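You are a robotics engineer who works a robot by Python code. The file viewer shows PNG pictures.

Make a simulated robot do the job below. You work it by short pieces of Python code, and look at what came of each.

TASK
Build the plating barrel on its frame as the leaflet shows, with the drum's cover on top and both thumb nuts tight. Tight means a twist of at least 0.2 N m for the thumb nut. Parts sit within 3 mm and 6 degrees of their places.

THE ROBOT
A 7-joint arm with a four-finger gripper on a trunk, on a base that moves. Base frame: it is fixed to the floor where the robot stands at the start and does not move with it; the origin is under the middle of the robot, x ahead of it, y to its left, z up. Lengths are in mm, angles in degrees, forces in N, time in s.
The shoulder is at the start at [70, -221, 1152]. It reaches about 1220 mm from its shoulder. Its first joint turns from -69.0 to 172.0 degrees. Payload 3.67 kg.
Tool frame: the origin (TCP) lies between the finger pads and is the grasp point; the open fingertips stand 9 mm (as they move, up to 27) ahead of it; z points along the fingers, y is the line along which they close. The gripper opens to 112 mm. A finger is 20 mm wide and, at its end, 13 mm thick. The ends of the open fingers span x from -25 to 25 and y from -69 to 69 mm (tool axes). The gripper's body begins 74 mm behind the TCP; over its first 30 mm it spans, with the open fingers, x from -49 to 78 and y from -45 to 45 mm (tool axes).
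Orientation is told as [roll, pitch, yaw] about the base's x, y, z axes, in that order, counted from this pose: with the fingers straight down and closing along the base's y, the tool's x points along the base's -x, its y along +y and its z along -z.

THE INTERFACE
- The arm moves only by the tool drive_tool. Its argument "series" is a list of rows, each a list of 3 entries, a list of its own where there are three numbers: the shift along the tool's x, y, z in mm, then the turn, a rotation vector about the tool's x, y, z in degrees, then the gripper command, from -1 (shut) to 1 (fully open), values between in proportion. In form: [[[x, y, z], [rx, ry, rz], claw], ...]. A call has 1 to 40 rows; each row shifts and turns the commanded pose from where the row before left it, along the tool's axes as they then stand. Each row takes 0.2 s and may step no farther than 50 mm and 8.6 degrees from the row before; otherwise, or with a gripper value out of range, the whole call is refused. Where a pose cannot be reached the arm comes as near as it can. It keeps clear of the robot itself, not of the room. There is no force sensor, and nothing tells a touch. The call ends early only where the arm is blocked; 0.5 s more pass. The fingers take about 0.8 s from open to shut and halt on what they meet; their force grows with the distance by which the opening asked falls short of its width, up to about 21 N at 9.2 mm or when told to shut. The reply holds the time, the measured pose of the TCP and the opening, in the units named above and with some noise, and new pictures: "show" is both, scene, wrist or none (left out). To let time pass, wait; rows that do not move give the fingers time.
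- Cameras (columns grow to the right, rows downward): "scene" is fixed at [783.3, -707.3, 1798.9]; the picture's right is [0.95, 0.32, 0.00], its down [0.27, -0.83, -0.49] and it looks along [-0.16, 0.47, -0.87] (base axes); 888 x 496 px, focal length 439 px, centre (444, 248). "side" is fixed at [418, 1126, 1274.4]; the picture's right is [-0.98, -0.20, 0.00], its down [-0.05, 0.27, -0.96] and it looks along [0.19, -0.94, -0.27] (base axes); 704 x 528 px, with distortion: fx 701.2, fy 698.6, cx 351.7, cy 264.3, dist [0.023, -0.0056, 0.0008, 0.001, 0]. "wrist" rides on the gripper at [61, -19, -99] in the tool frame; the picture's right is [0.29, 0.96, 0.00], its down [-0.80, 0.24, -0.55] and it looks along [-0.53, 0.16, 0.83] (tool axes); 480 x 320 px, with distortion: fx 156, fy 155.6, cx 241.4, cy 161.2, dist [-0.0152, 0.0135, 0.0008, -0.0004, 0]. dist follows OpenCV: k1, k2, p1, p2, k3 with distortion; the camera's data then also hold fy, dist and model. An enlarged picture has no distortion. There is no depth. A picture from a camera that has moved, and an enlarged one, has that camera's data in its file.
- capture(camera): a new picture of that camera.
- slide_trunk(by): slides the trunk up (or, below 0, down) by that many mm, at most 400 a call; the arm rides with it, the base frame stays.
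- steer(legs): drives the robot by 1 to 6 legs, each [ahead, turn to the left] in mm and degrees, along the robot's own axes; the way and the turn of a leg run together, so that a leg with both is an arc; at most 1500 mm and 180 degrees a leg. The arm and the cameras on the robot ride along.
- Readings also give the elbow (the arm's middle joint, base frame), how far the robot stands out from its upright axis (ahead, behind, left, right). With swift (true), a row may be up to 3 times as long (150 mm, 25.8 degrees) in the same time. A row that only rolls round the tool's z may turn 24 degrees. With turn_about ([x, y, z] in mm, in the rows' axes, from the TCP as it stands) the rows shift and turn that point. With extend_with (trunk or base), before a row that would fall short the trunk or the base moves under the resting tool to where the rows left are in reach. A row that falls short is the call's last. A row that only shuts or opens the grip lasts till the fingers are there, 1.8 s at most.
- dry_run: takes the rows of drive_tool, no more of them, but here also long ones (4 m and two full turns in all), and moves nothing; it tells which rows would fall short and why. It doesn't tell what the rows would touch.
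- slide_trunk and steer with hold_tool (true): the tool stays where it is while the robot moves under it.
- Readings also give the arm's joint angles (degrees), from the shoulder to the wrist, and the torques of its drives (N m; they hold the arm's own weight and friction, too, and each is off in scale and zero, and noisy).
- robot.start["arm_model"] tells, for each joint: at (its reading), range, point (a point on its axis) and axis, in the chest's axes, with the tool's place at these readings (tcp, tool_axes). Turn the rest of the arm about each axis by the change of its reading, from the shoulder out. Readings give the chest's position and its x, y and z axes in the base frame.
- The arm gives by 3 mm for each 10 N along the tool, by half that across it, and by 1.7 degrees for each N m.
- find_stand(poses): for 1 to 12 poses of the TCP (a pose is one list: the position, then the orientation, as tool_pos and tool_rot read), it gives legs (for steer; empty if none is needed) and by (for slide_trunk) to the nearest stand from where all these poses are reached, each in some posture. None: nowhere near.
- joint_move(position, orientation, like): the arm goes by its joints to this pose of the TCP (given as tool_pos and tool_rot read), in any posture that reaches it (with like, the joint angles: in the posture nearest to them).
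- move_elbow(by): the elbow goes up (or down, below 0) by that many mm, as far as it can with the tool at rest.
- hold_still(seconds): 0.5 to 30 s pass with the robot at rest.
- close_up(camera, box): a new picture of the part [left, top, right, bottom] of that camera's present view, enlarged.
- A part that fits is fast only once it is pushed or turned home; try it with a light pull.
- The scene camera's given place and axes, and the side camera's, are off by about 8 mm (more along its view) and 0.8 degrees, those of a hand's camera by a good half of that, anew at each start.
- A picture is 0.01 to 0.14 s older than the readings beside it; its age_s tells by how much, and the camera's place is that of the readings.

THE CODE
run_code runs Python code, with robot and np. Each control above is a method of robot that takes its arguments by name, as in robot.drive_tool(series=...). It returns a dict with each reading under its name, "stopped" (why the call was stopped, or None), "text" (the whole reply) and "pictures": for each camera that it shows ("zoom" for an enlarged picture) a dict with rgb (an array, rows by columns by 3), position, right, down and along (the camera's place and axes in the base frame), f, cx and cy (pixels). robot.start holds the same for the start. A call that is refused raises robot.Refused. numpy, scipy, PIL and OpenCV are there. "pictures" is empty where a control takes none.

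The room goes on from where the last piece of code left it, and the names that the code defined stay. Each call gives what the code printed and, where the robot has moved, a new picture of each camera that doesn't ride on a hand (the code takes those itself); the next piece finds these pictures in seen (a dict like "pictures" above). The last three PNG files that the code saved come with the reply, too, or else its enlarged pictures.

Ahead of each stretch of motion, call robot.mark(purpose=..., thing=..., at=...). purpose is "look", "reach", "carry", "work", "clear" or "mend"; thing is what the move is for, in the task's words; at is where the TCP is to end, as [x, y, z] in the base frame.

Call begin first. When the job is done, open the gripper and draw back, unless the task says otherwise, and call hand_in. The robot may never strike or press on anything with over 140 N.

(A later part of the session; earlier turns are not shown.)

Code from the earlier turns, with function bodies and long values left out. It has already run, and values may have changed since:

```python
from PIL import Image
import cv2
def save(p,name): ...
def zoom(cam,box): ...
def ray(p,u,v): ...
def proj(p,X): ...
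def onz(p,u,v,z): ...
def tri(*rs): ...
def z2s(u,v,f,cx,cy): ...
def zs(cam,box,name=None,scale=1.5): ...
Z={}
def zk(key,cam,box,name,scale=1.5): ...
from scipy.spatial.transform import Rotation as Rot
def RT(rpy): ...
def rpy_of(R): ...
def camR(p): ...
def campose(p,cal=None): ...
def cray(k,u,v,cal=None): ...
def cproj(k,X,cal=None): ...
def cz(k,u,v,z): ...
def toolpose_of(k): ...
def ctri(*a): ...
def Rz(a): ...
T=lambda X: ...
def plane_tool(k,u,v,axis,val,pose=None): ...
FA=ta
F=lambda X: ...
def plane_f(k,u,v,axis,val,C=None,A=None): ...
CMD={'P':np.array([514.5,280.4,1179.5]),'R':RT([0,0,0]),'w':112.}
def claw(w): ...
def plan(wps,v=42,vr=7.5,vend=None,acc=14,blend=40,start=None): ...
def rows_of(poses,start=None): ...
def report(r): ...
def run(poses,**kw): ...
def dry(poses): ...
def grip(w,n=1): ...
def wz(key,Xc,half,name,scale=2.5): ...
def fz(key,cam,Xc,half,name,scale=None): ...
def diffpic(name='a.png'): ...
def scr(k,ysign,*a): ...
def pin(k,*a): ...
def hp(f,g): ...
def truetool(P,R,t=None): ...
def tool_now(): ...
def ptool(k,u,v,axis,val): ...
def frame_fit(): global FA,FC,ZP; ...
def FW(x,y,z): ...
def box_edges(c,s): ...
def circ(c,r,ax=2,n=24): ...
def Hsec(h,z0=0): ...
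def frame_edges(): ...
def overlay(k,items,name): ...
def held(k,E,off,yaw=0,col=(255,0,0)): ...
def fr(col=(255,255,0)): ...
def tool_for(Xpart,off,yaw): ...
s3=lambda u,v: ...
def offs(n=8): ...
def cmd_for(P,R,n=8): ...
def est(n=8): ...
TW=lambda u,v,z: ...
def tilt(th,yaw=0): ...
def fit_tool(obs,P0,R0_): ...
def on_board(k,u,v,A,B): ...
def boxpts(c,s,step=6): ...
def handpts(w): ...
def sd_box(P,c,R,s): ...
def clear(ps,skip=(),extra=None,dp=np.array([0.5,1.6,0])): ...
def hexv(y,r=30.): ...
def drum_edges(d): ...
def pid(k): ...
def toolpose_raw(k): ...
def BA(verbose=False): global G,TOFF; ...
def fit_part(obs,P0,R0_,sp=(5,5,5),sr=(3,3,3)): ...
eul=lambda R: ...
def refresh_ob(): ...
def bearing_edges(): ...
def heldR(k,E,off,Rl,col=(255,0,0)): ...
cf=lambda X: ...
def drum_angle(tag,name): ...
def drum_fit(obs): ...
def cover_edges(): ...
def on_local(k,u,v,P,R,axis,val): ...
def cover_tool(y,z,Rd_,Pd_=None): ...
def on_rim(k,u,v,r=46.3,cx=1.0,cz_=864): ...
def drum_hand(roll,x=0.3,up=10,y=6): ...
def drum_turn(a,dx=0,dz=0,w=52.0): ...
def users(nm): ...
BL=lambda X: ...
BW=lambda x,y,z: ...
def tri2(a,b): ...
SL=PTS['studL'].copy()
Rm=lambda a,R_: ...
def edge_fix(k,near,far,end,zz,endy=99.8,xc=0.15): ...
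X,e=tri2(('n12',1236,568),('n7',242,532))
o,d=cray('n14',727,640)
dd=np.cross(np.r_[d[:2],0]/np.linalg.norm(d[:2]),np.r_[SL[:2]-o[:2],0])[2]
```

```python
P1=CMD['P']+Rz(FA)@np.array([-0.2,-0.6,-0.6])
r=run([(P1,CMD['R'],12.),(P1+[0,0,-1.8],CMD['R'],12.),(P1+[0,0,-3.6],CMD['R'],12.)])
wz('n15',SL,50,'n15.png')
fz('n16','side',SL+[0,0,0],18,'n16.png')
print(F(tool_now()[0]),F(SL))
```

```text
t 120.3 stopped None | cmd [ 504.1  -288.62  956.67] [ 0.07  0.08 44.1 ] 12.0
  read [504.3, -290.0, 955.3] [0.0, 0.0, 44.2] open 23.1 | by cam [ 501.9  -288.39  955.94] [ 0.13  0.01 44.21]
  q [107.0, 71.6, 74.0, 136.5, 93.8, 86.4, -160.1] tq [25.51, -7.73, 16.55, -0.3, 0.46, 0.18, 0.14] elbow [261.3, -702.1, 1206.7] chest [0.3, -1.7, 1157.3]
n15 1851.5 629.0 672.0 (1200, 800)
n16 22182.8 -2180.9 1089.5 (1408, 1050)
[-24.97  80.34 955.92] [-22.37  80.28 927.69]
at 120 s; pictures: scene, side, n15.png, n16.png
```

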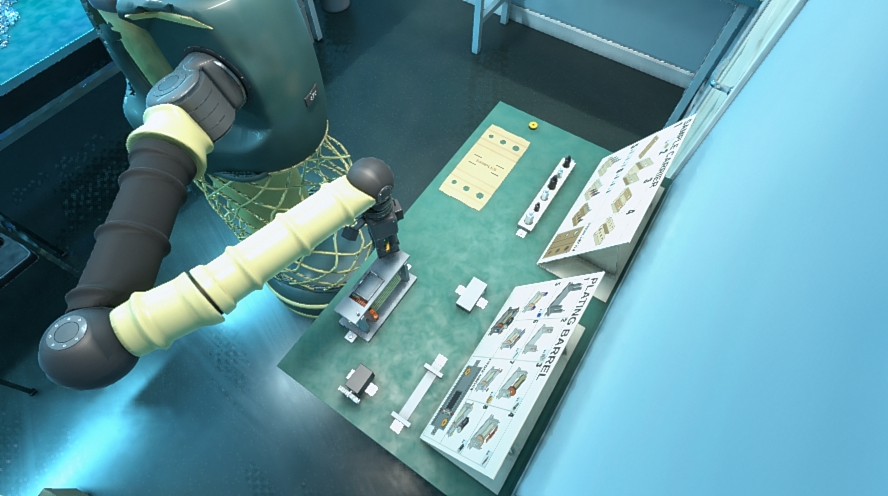

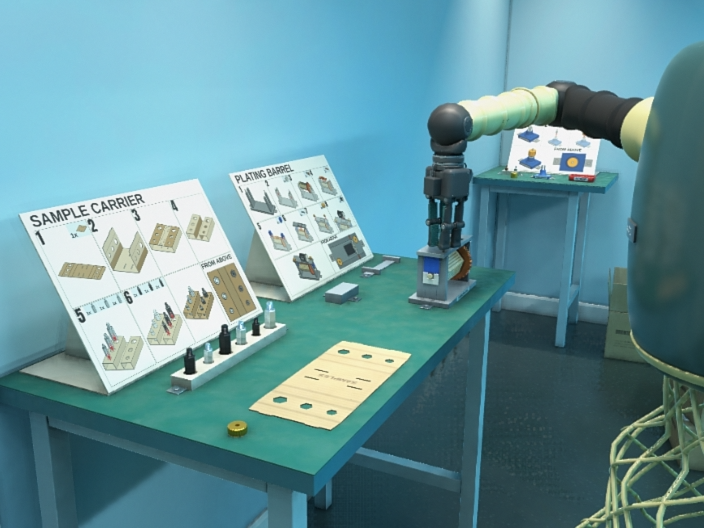

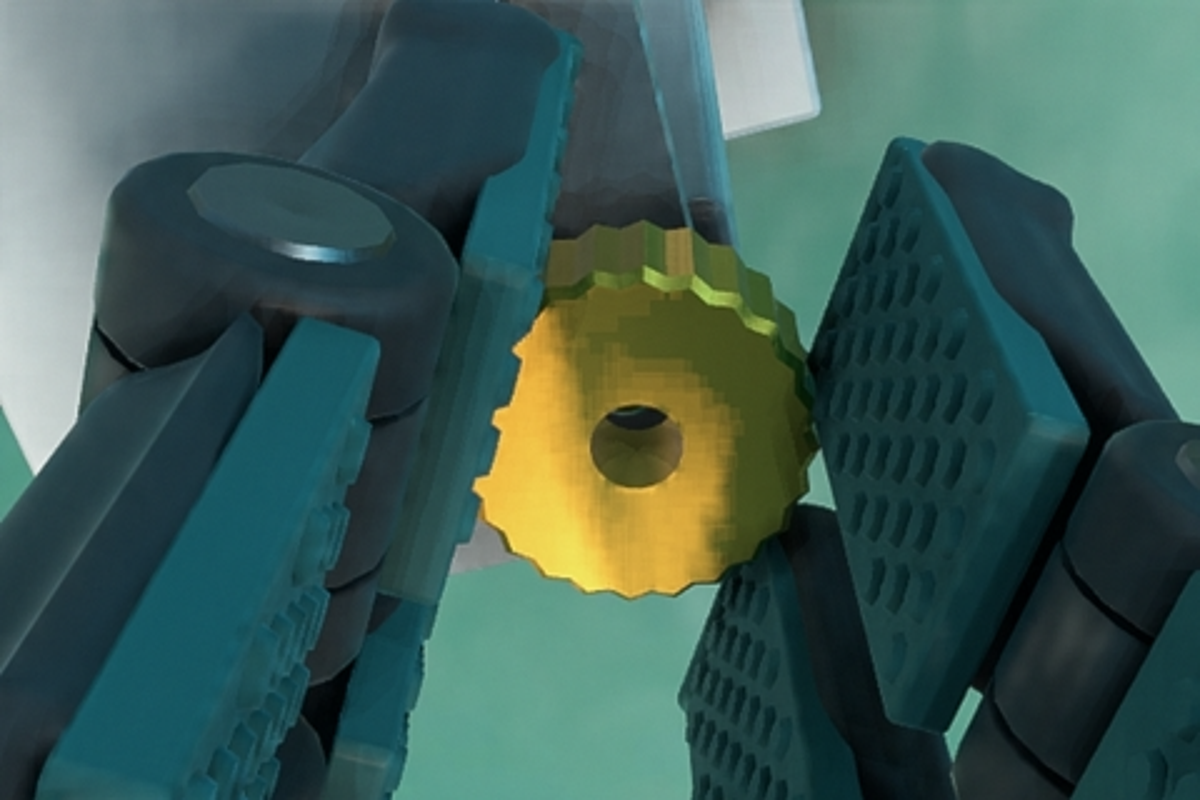

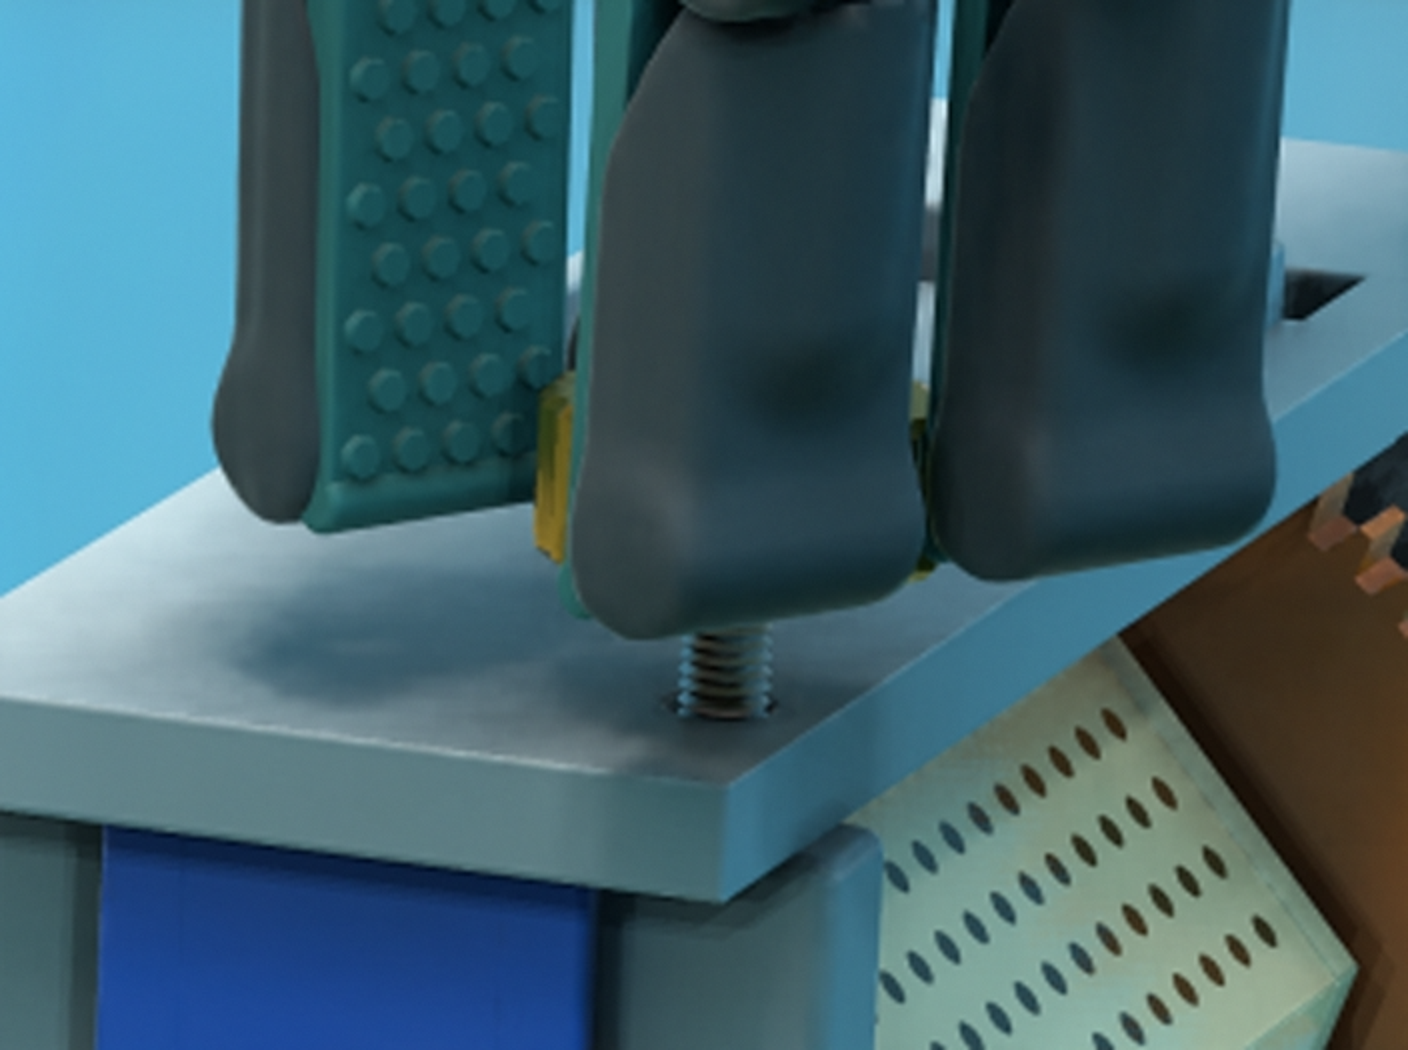

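```python
def shift_px(k1,k2,box,srch=90):
    a=cv2.cvtColor(np.ascontiguousarray(Z[k1]['rgb']),cv2.COLOR_RGB2GRAY).astype(np.float32);b=cv2.cvtColor(np.ascontiguousarray(Z[k2]['rgb']),cv2.COLOR_RGB2GRAY).astype(np.float32)
    x0,y0,x1,y1=box;T_=a[y0:y1,x0:x1];X0,Y0=max(0,x0-srch),max(0,y0-srch)
    m=cv2.matchTemplate(b[Y0:y1+srch,X0:x1+srch],T_,cv2.TM_CCOEFF_NORMED);_,mx,_,l=cv2.minMaxLoc(m);return l[0]+X0-x0,l[1]+Y0-y0,round(mx,3)
print(shift_px('n14','n16',(200,250,560,490)))
r=run([(CMD['P']+Rz(FA)@np.array([0.15,0.1,-2.0]),CMD['R'],12.)])
wz('n17',SL,50,'n17.png')
fz('n18','side',SL+[0,0,0],18,'n18.png')
print(shift_px('n16','n18',(210,300,570,540)))
```

```text
(13, 50, 0.967)
t 120.8 stopped None | cmd [ 504.27 -288.57  954.67] [ 0.07  0.08 44.1 ] 12.0
  read [504.3, -290.0, 955.0] [-0.1, 0.1, 44.1] open 23.1 | by cam [ 503.85 -286.53  956.45] [ 0.01  0.05 44.15]
  q [107.0, 71.5, 73.9, 136.5, 93.7, 86.4, -160.1] tq [22.4, -7.91, 13.85, 0.08, 0.72, -0.33, 0.04] elbow [261.3, -702.1, 1206.7] chest [0.1, -1.7, 1157.4]
n17 1849.5 617.0 707.5 (1200, 800)
n18 22182.8 -2180.9 1089.5 (1408, 1050)
(-1, 2, 0.996)
at 121 s; pictures: scene, side, n17.png, n18.png
```

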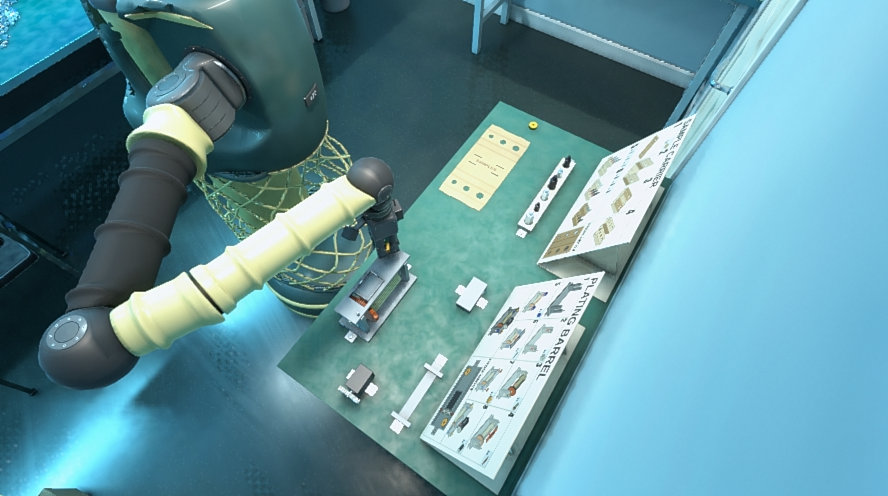

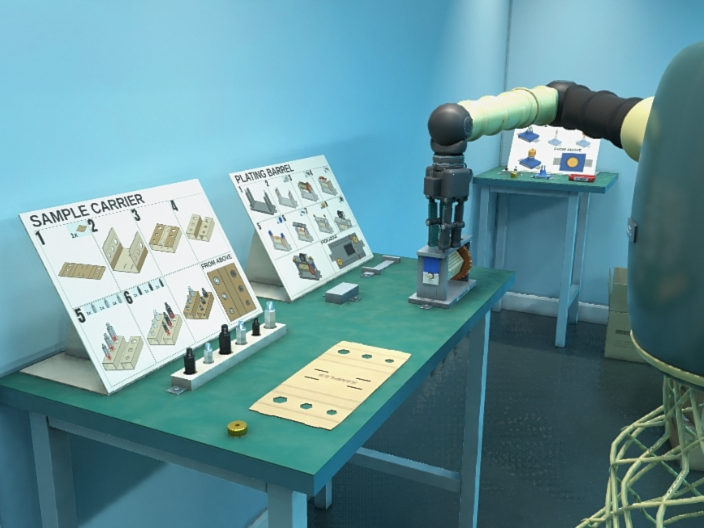

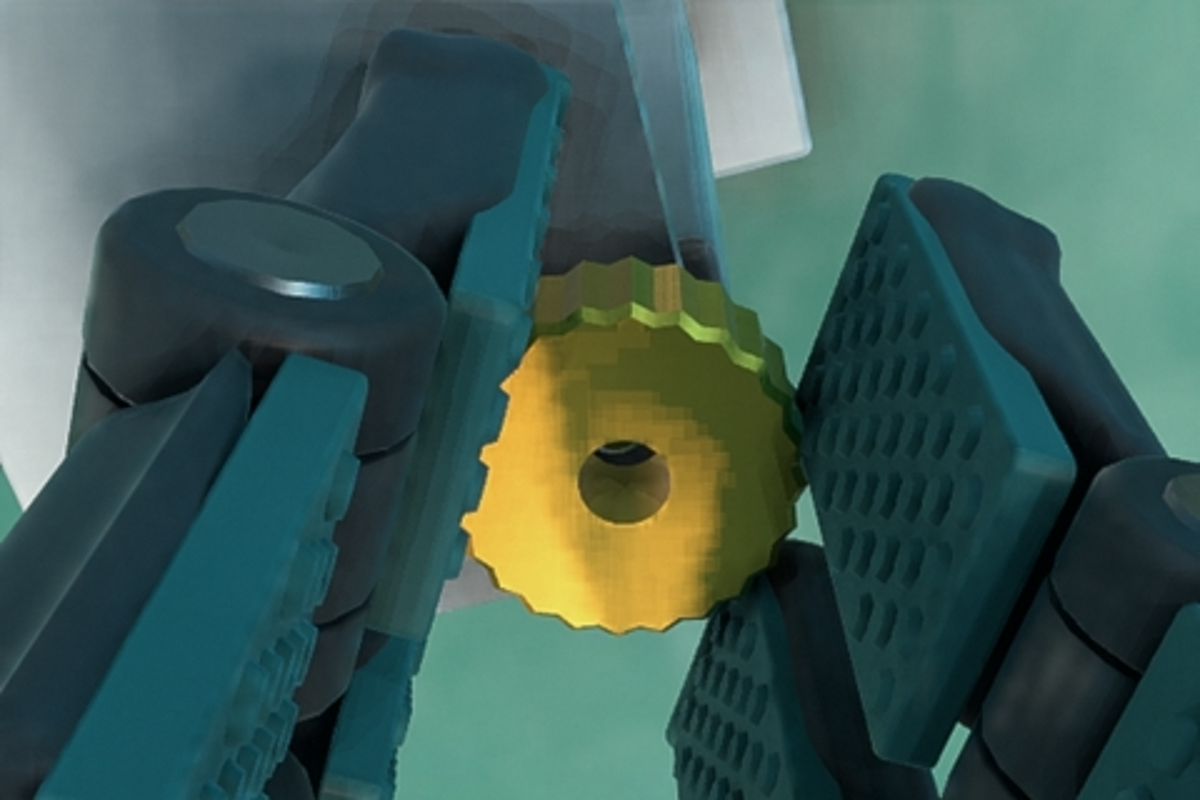

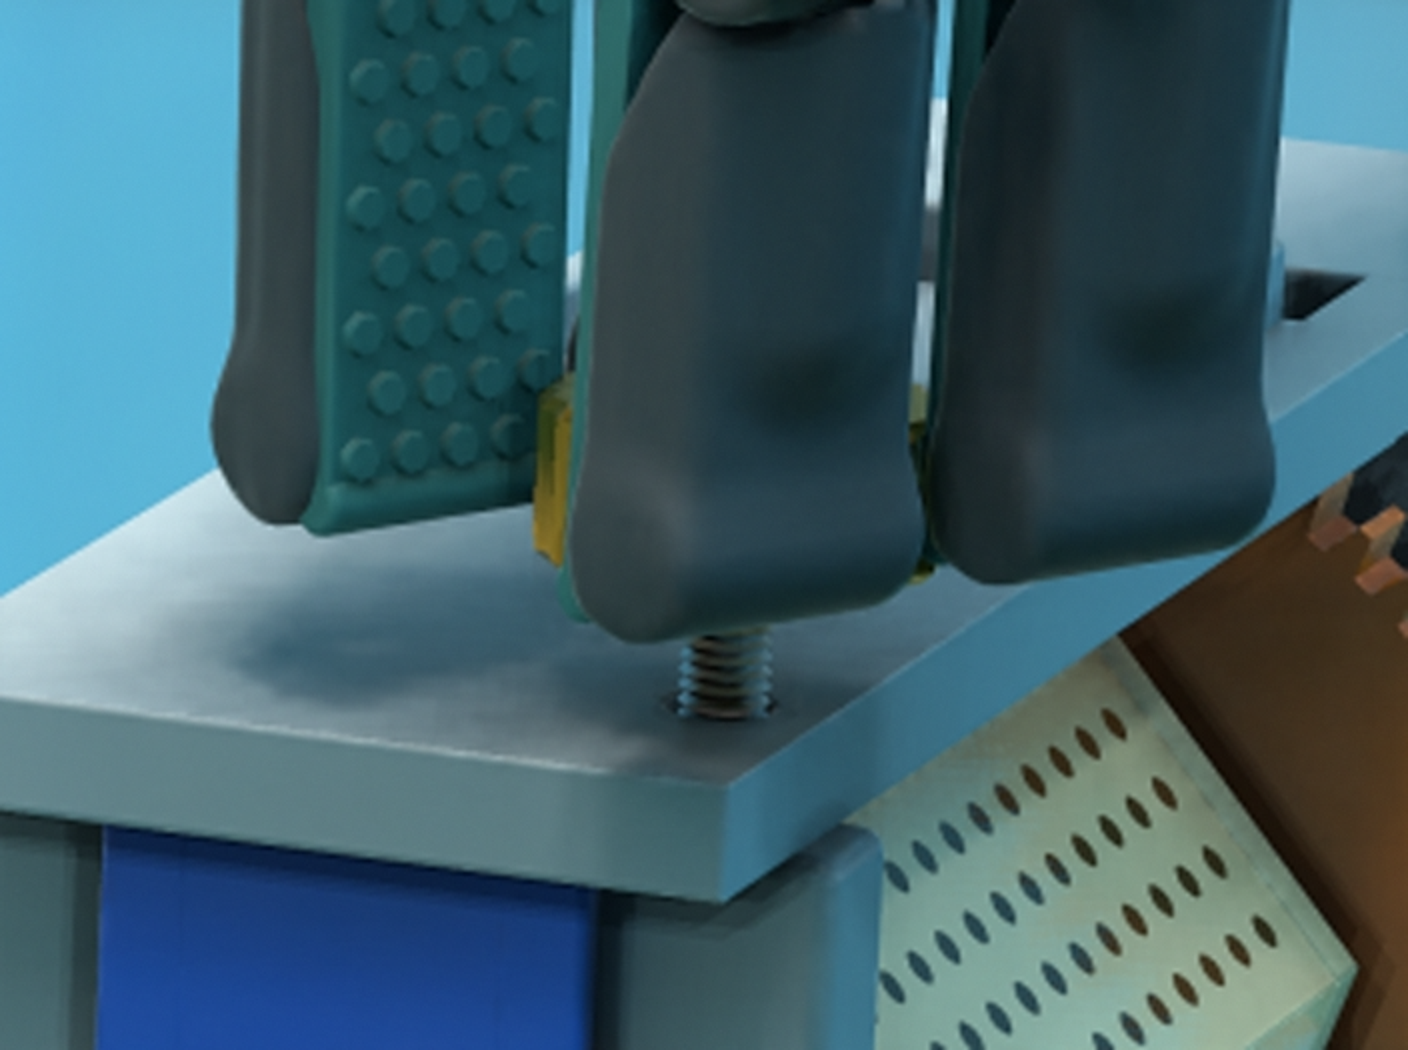

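```python
def roll_rows(angs,w): return [[[0,0,0],[0,0,float(a)],claw(w)] for a in angs]
def do_rows(rows,**kw):
    r=robot.drive_tool(series=rows,**kw)
    for s,t,c in rows:
        CMD['P']=CMD['P']+CMD['R']@np.array(s,float);CMD['R']=CMD['R']@Rot.from_rotvec(np.radians(t)).as_matrix()
    CMD['w']=unclaw(rows[-1][2])
    if r['stopped']: print(r['text'])
    report(r);return r
unclaw=lambda c:float(np.interp(c,[claw(x) for x in np.linspace(0,112,113)],np.linspace(0,112,113)))
def spin(total,step=24.):
    n=int(np.ceil((abs(total)-step)/step));s=np.sign(total)
    a=np.array([0.5]+[1.]*n+[0.5]);return a*total/a.sum()
print(spin(324))
robot.mark(purpose='work',thing='thumb nut',at=[SL[0],SL[1],947.0])
r=do_rows(roll_rows(spin(324),12))
wz('n19',SL,50,'n19.png')
fz('n20','side',SL+[0,0,0],18,'n20.png')
```

```text
[11.57 23.14 23.14 23.14 23.14 23.14 23.14 23.14 23.14 23.14 23.14 23.14 23.14 23.14 11.57]
t 124.4 stopped None | cmd [ 504.27 -288.57  954.67] [ 0.1   0.02 80.1 ] 12.0
  read [505.1, -288.6, 953.4] [0.1, 0.2, 80.0] open 23.1 | by cam [ 504.13 -289.48  954.14] [ 0.22  0.32 79.89]
  q [111.4, 70.9, 69.3, 136.4, 94.5, 85.1, 164.1] tq [25.77, -9.81, 17.04, 0.2, 0.96, -0.55, -0.04] elbow [263.0, -700.1, 1216.1] chest [1.4, -1.0, 1152.6]
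n19 1851.5 605.25 672.0 (1200, 800)
n20 22182.8 -2180.9 1089.5 (1408, 1050)
at 124 s; pictures: scene, side, n19.png, n20.png
```

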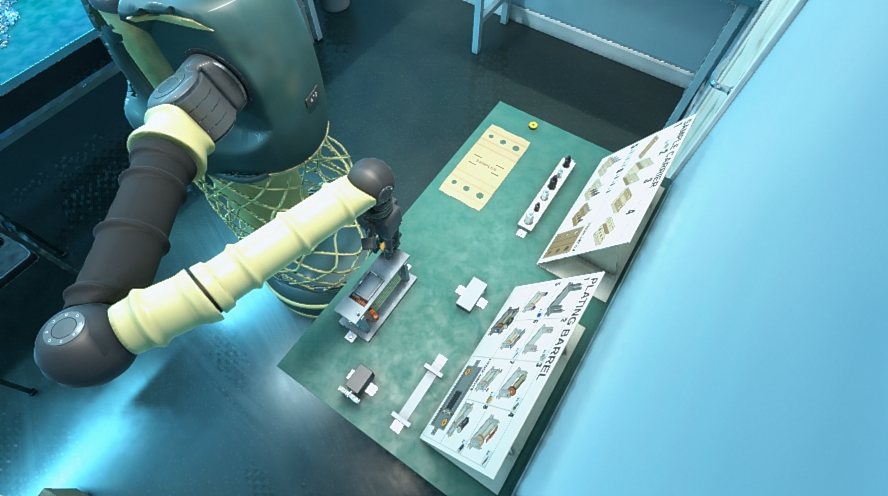

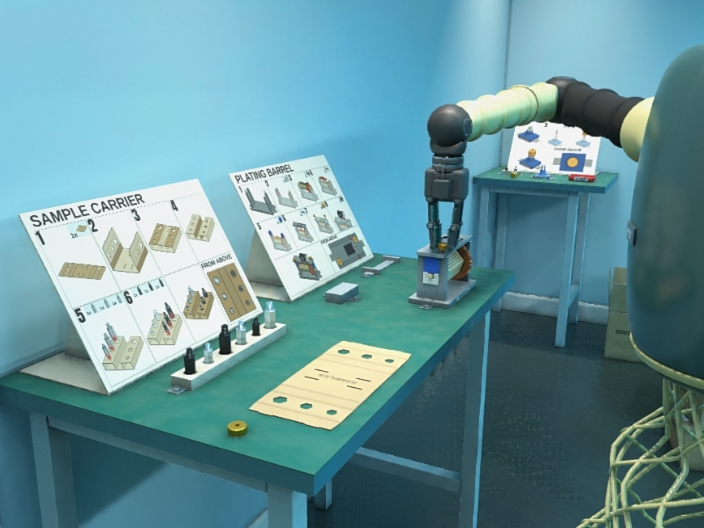

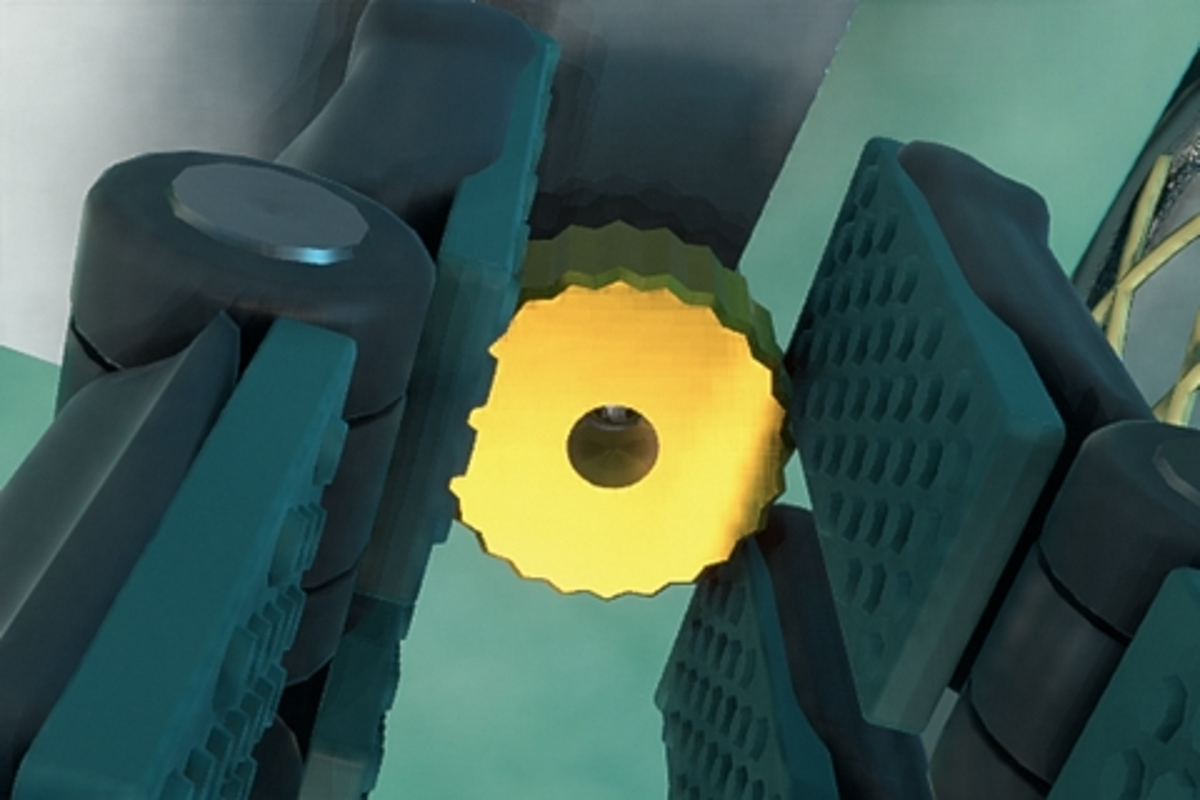

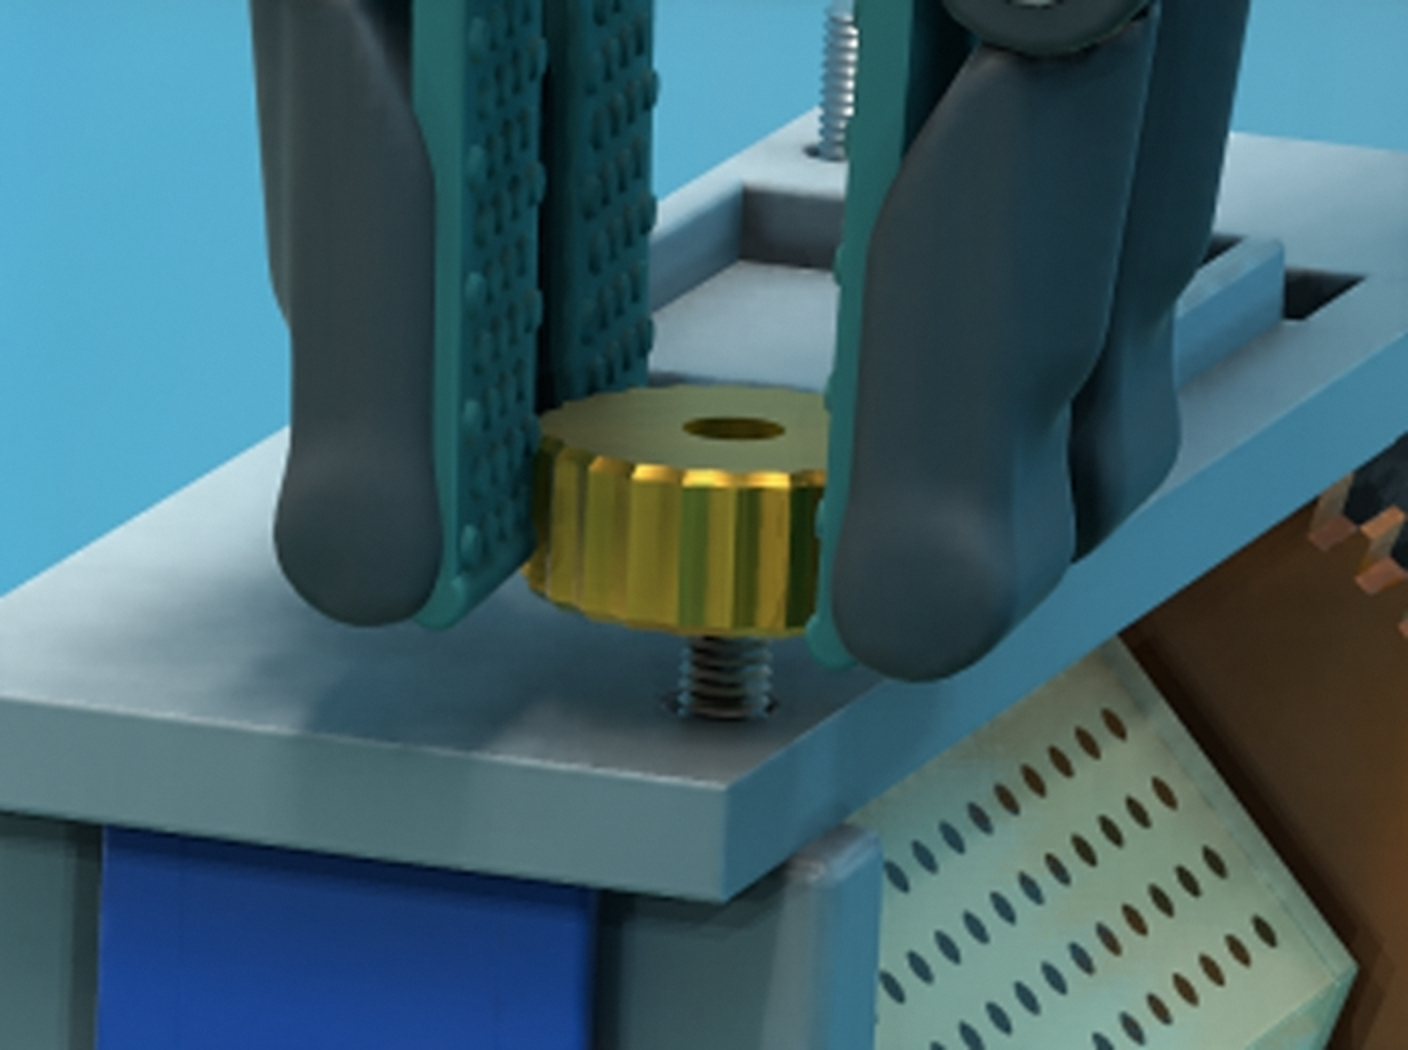

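```python
def axis_z(k,u,v,S):
    o,d=cray(k,u,v);t_=(S[:2]-o[:2])@d[:2]/(d[:2]@d[:2]);X=o+d*t_;return X[2],np.cross(np.r_[d[:2],0]/np.linalg.norm(d[:2]),np.r_[S[:2]-o[:2],0])[2]
print('top now',axis_z('n20',734,428,SL),'bridge',axis_z('n20',722,706,SL),'stud top',axis_z('n7',718,450,SL))
im=Image.new('RGB',(1500,900))
for i,k in enumerate(['n14','n18','n20']):
    im.paste(Image.fromarray(Z[k]['rgb']).crop((480,300,680,660)).resize((500,900),Image.BICUBIC),(500*i,0))
im.save('cmp.png')
```

```text
top now (np.float64(934.9472148541856), np.float64(0.21753245119052167)) bridge (np.float64(916.158366715556), np.float64(0.2944517633435453)) stud top (np.float64(928.0151143400808), np.float64(0.2240419106174869))
at 124 s; pictures: cmp.png
```

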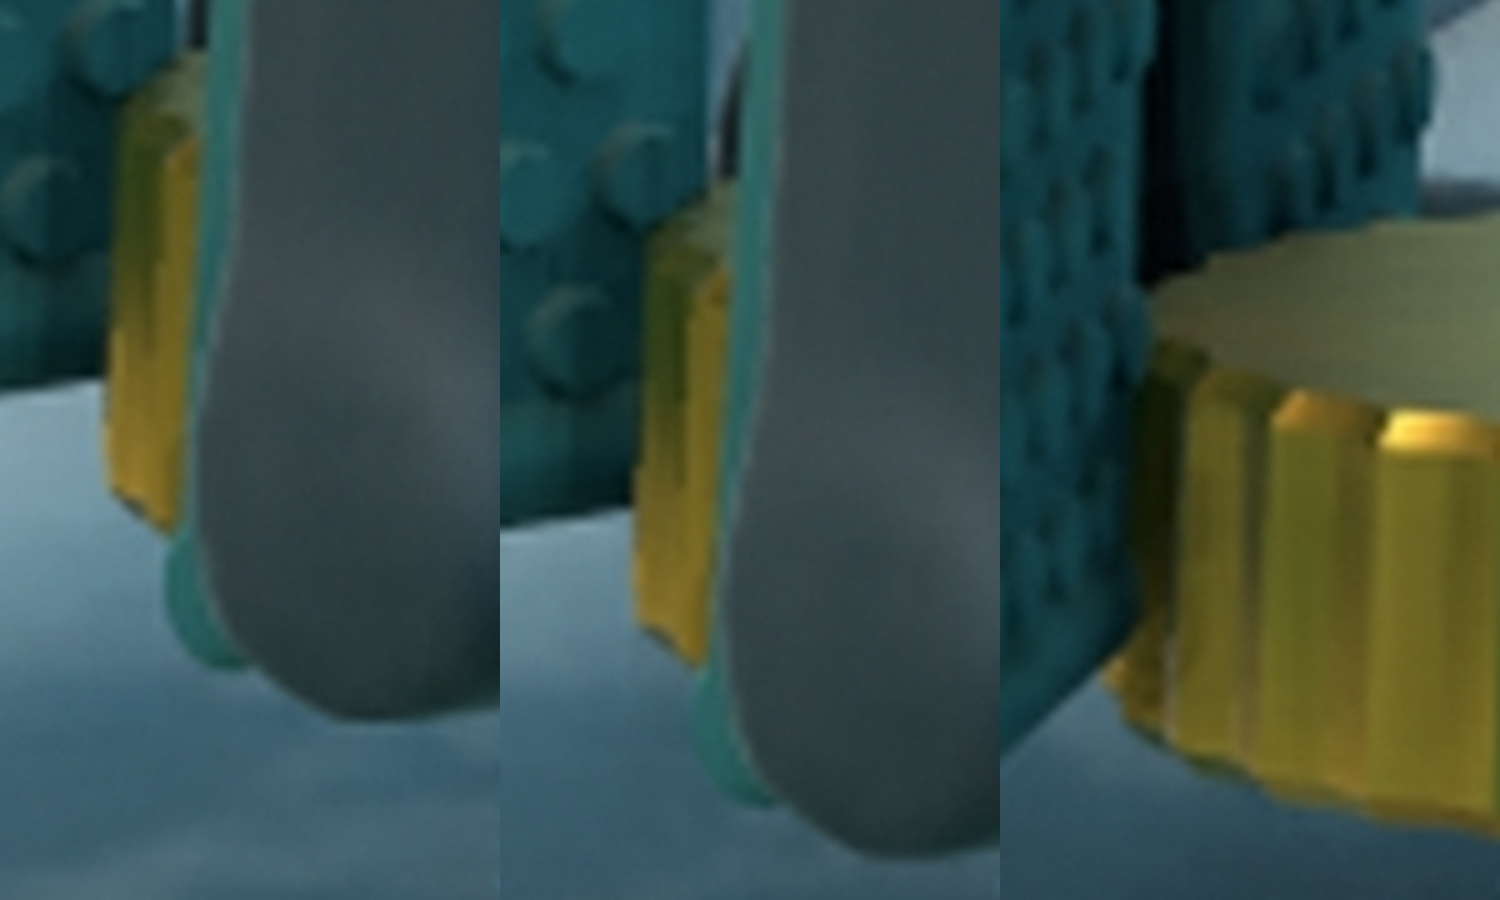

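```python
def drive(rows):
    r=robot.drive_tool(series=rows)
    for s,t,c in rows:
        CMD['P']=CMD['P']+CMD['R']@np.array(s,float);CMD['R']=CMD['R']@Rot.from_rotvec(np.radians(t)).as_matrix()
    CMD['w']=(rows[-1][2]+1)*56
    if r['stopped']: print(r['text']);raise RuntimeError('stopped')
    return r
def swing(total,w,dz0=0.,dz1=0.,dxy=(0,0)):
    s=np.sign(total);rem=abs(total)-16.6;n=int(np.ceil(rem/23.9))
    l=CMD['R'].T@np.array([dxy[0],dxy[1],0.])
    return [[[float(l[0]),float(l[1]),float(dz0)],[0,0,s*8.3],claw(w)]]+roll_rows([s*rem/n]*n,w)+[[[0,0,float(dz1)],[0,0,s*8.3],claw(w)]]
def gripto(w): return drive([[[0,0,0],[0,0,0],claw(w)]])
def brief(r): print('t',r['time'],'pos',r['tool_pos'],'rot',r['tool_rot'],'open',r['opening'],'q7',r['joint angles'][6],'tq',r['joint torques'],'cmd',CMD['P'],rpy_of(CMD['R']))
gripto(33)
r=drive(swing(-328,33,dz1=0.3));brief(r)
fz('n21','side',SL+[0,0,0],18,'n21.png')
report(r);wz('n22',SL,50,'n22.png')
```

```text
t 128.6 pos [504.9, -289.6, 954.8] rot [-0.1, 0.1, 47.9] open 33.0 q7 -164.0 tq [25.58, -8.05, 16.26, -1.5, 0.28, 0.21, 0.04] cmd [ 504.27 -288.57  954.37] [ 0.07  0.07 48.1 ]
n21 22182.8 -2180.9 1089.5 (1408, 1050)
t 128.6 stopped None | cmd [ 504.27 -288.57  954.37] [ 0.07  0.07 48.1 ] 33.0
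  read [504.9, -289.6, 954.8] [-0.1, 0.1, 47.9] open 33.0 | by cam [ 503.72 -287.51  955.39] [ 0.18 -0.03 47.98]
  q [108.7, 71.4, 73.1, 136.4, 94.7, 86.4, -164.0] tq [25.58, -8.05, 16.26, -1.5, 0.28, 0.21, 0.04] elbow [264.3, -701.1, 1204.1] chest [0.1, -1.9, 1149.7]
n22 1851.5 617.0 696.0 (1200, 800)
at 129 s; pictures: scene, side, n21.png, n22.png
```

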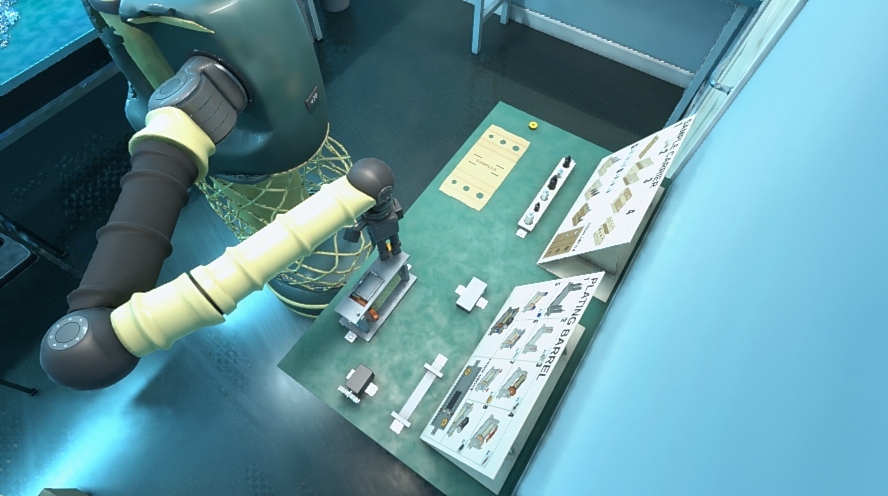

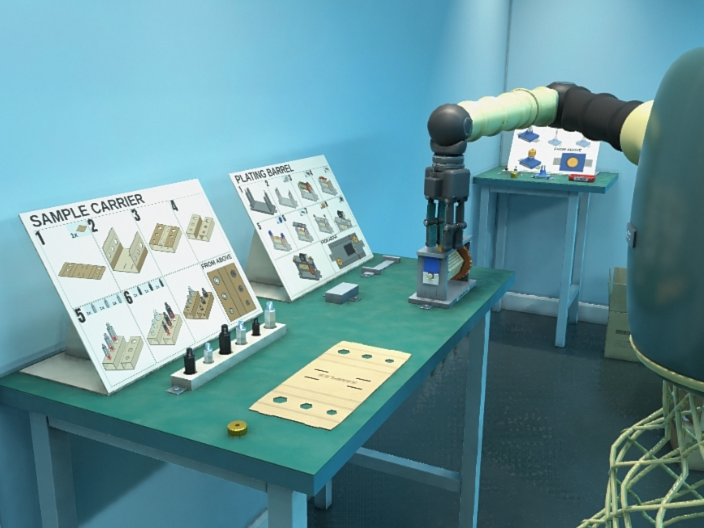

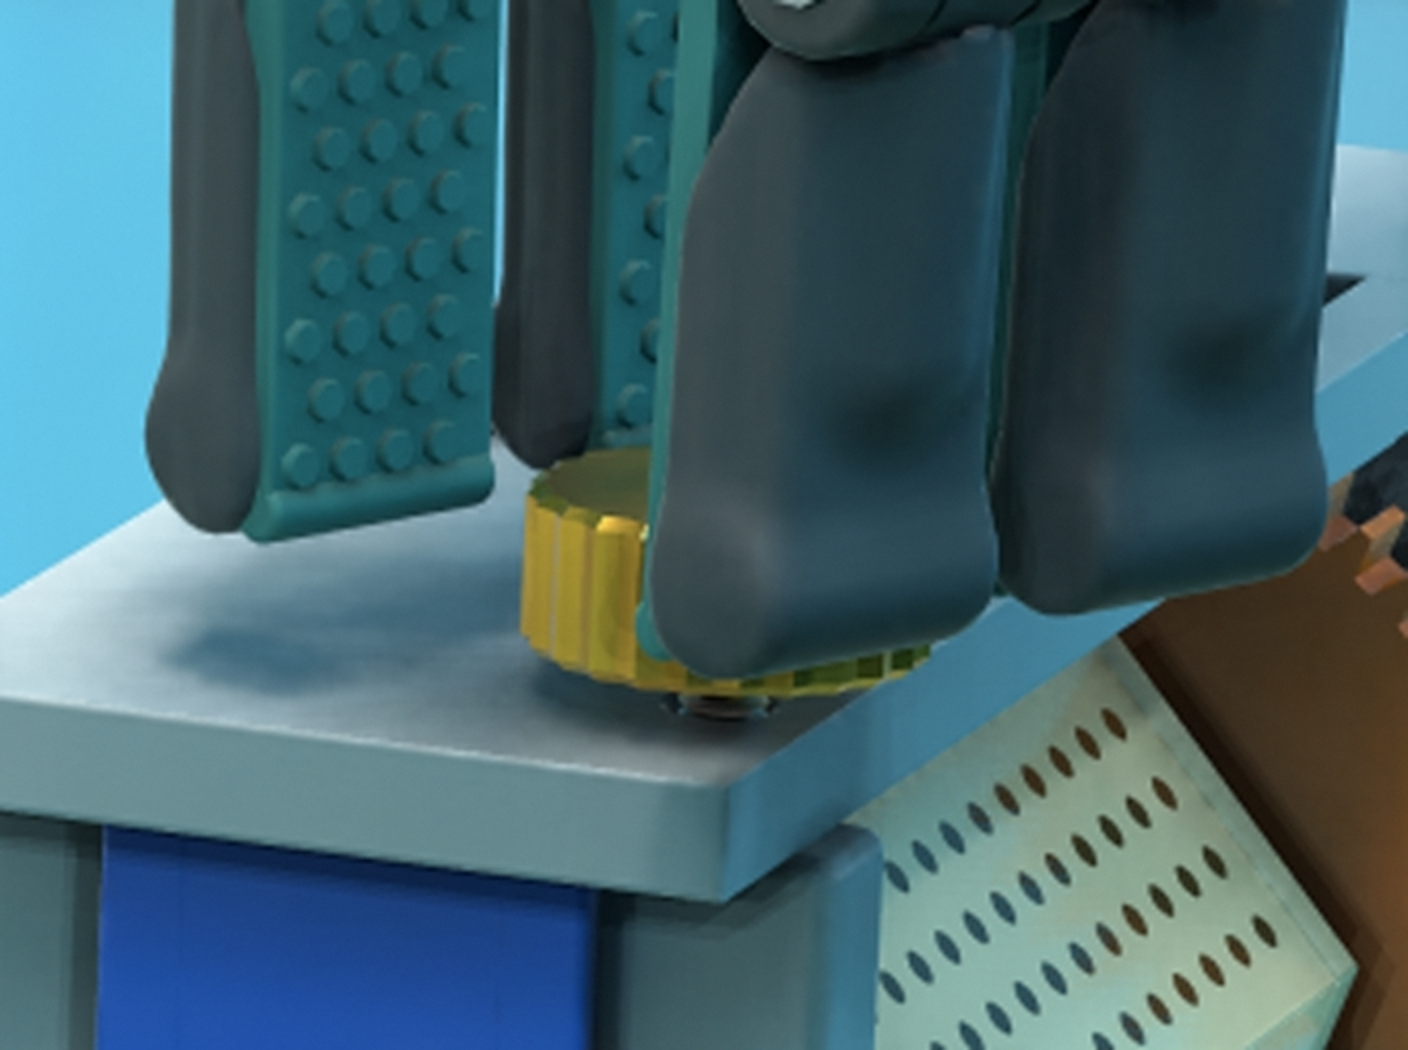

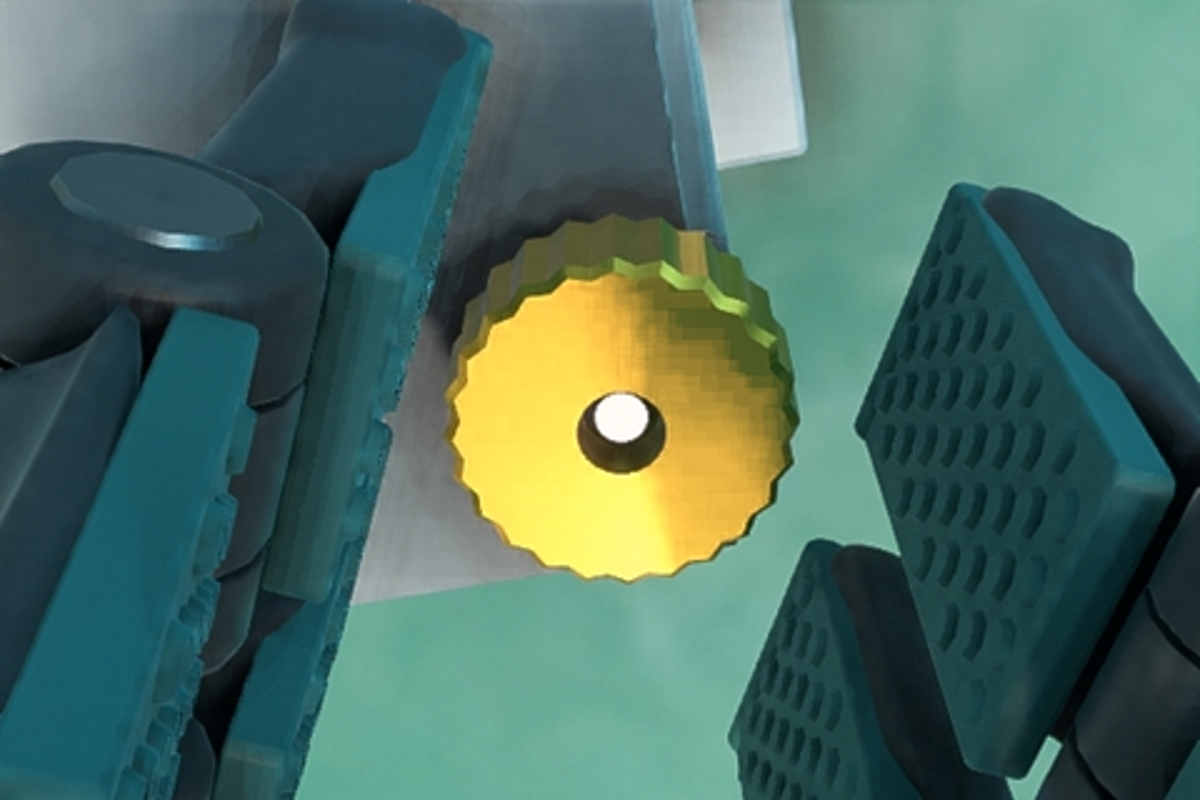

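```python
def front_z(k,u,v,S,r=13.3):
    o,d=cray(k,u,v);dd=np.linalg.norm(o[:2]-S[:2])-r;return o[2]+d[2]*dd/np.linalg.norm(d[:2])
print('bottom front',front_z('n20',735,637,SL),front_z('n21',735,697,SL))
for zz in(23.6,24.2,24.8): print(ptool('n22',622,432,2,zz),np.linalg.norm(ptool('n22',446,400,2,zz+.8)-ptool('n22',800,419,2,zz+.8)),ptool('n22',621,418,2,zz+2.8))
```

```text
bottom front 924.1856579305122 920.1664579692515
[ 1.23 -0.69 23.6 ] 26.368754080645115 [ 1.06 -0.71 26.4 ]
[ 0.96 -0.61 24.2 ] 26.49353097458392 [ 0.8  -0.63 27.  ]
[ 0.69 -0.52 24.8 ] 26.618307868522724 [ 0.53 -0.55 27.6 ]
at 129 s; pictures: none, as the robot has not moved
```

```python
drive([[[0.8,-0.4,4.6],[0,0,0],claw(33)]])
r=gripto(12);brief(r)
report(r);wz('n23',SL,50,'n23.png')
r=drive(swing(328,12,dz0=1.3));brief(r)
report(r);wz('n24',SL,50,'n24.png')
fz('n25','side',SL+[0,0,0],18,'n25.png')
```

```text
t 129.7 pos [505.0, -290.4, 947.9] rot [-0.1, -0.1, 48.0] open 24.3 q7 -164.2 tq [25.25, -7.36, 16.13, 0.11, 0.89, 0.05, 0.0] cmd [ 504.03 -289.43  949.77] [ 0.07  0.07 48.1 ]
t 129.7 stopped None | cmd [ 504.03 -289.43  949.77] [ 0.07  0.07 48.1 ] 12.0
  read [505.0, -290.4, 947.9] [-0.1, -0.1, 48.0] open 24.3 | by cam [ 504.27 -288.12  950.56] [ 0.17 -0.1  48.02]
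  q [108.4, 71.6, 72.8, 136.5, 94.1, 86.0, -164.2] tq [25.25, -7.36, 16.13, 0.11, 0.89, 0.05, 0.0] elbow [258.0, -704.5, 1201.9] chest [0.3, -1.6, 1149.8]
n23 1851.5 605.25 660.25 (1200, 800)
t 133.4 pos [504.2, -291.4, 946.7] rot [0.0, 0.3, 80.3] open 23.9 q7 163.8 tq [25.24, -8.81, 16.05, -0.91, 0.46, 0.07, 0.1] cmd [ 504.02 -289.43  948.47] [ 0.1   0.02 80.1 ]
t 133.4 stopped None | cmd [ 504.02 -289.43  948.47] [ 0.1   0.02 80.1 ] 12.0
  read [504.2, -291.4, 946.7] [0.0, 0.3, 80.3] open 23.9 | by cam [ 504.32 -289.95  948.43] [ 0.18  0.22 80.08]
  q [111.2, 71.1, 69.5, 136.5, 94.3, 85.1, 163.8] tq [25.24, -8.81, 16.05, -0.91, 0.46, 0.07, 0.1] elbow [262.3, -705.2, 1209.1] chest [0.3, -1.8, 1149.5]
n24 1851.5 593.0 636.25 (1200, 800)
n25 22182.8 -2180.9 1089.5 (1408, 1050)
at 133 s; pictures: scene, side, n23.png, n24.png, n25.png
```

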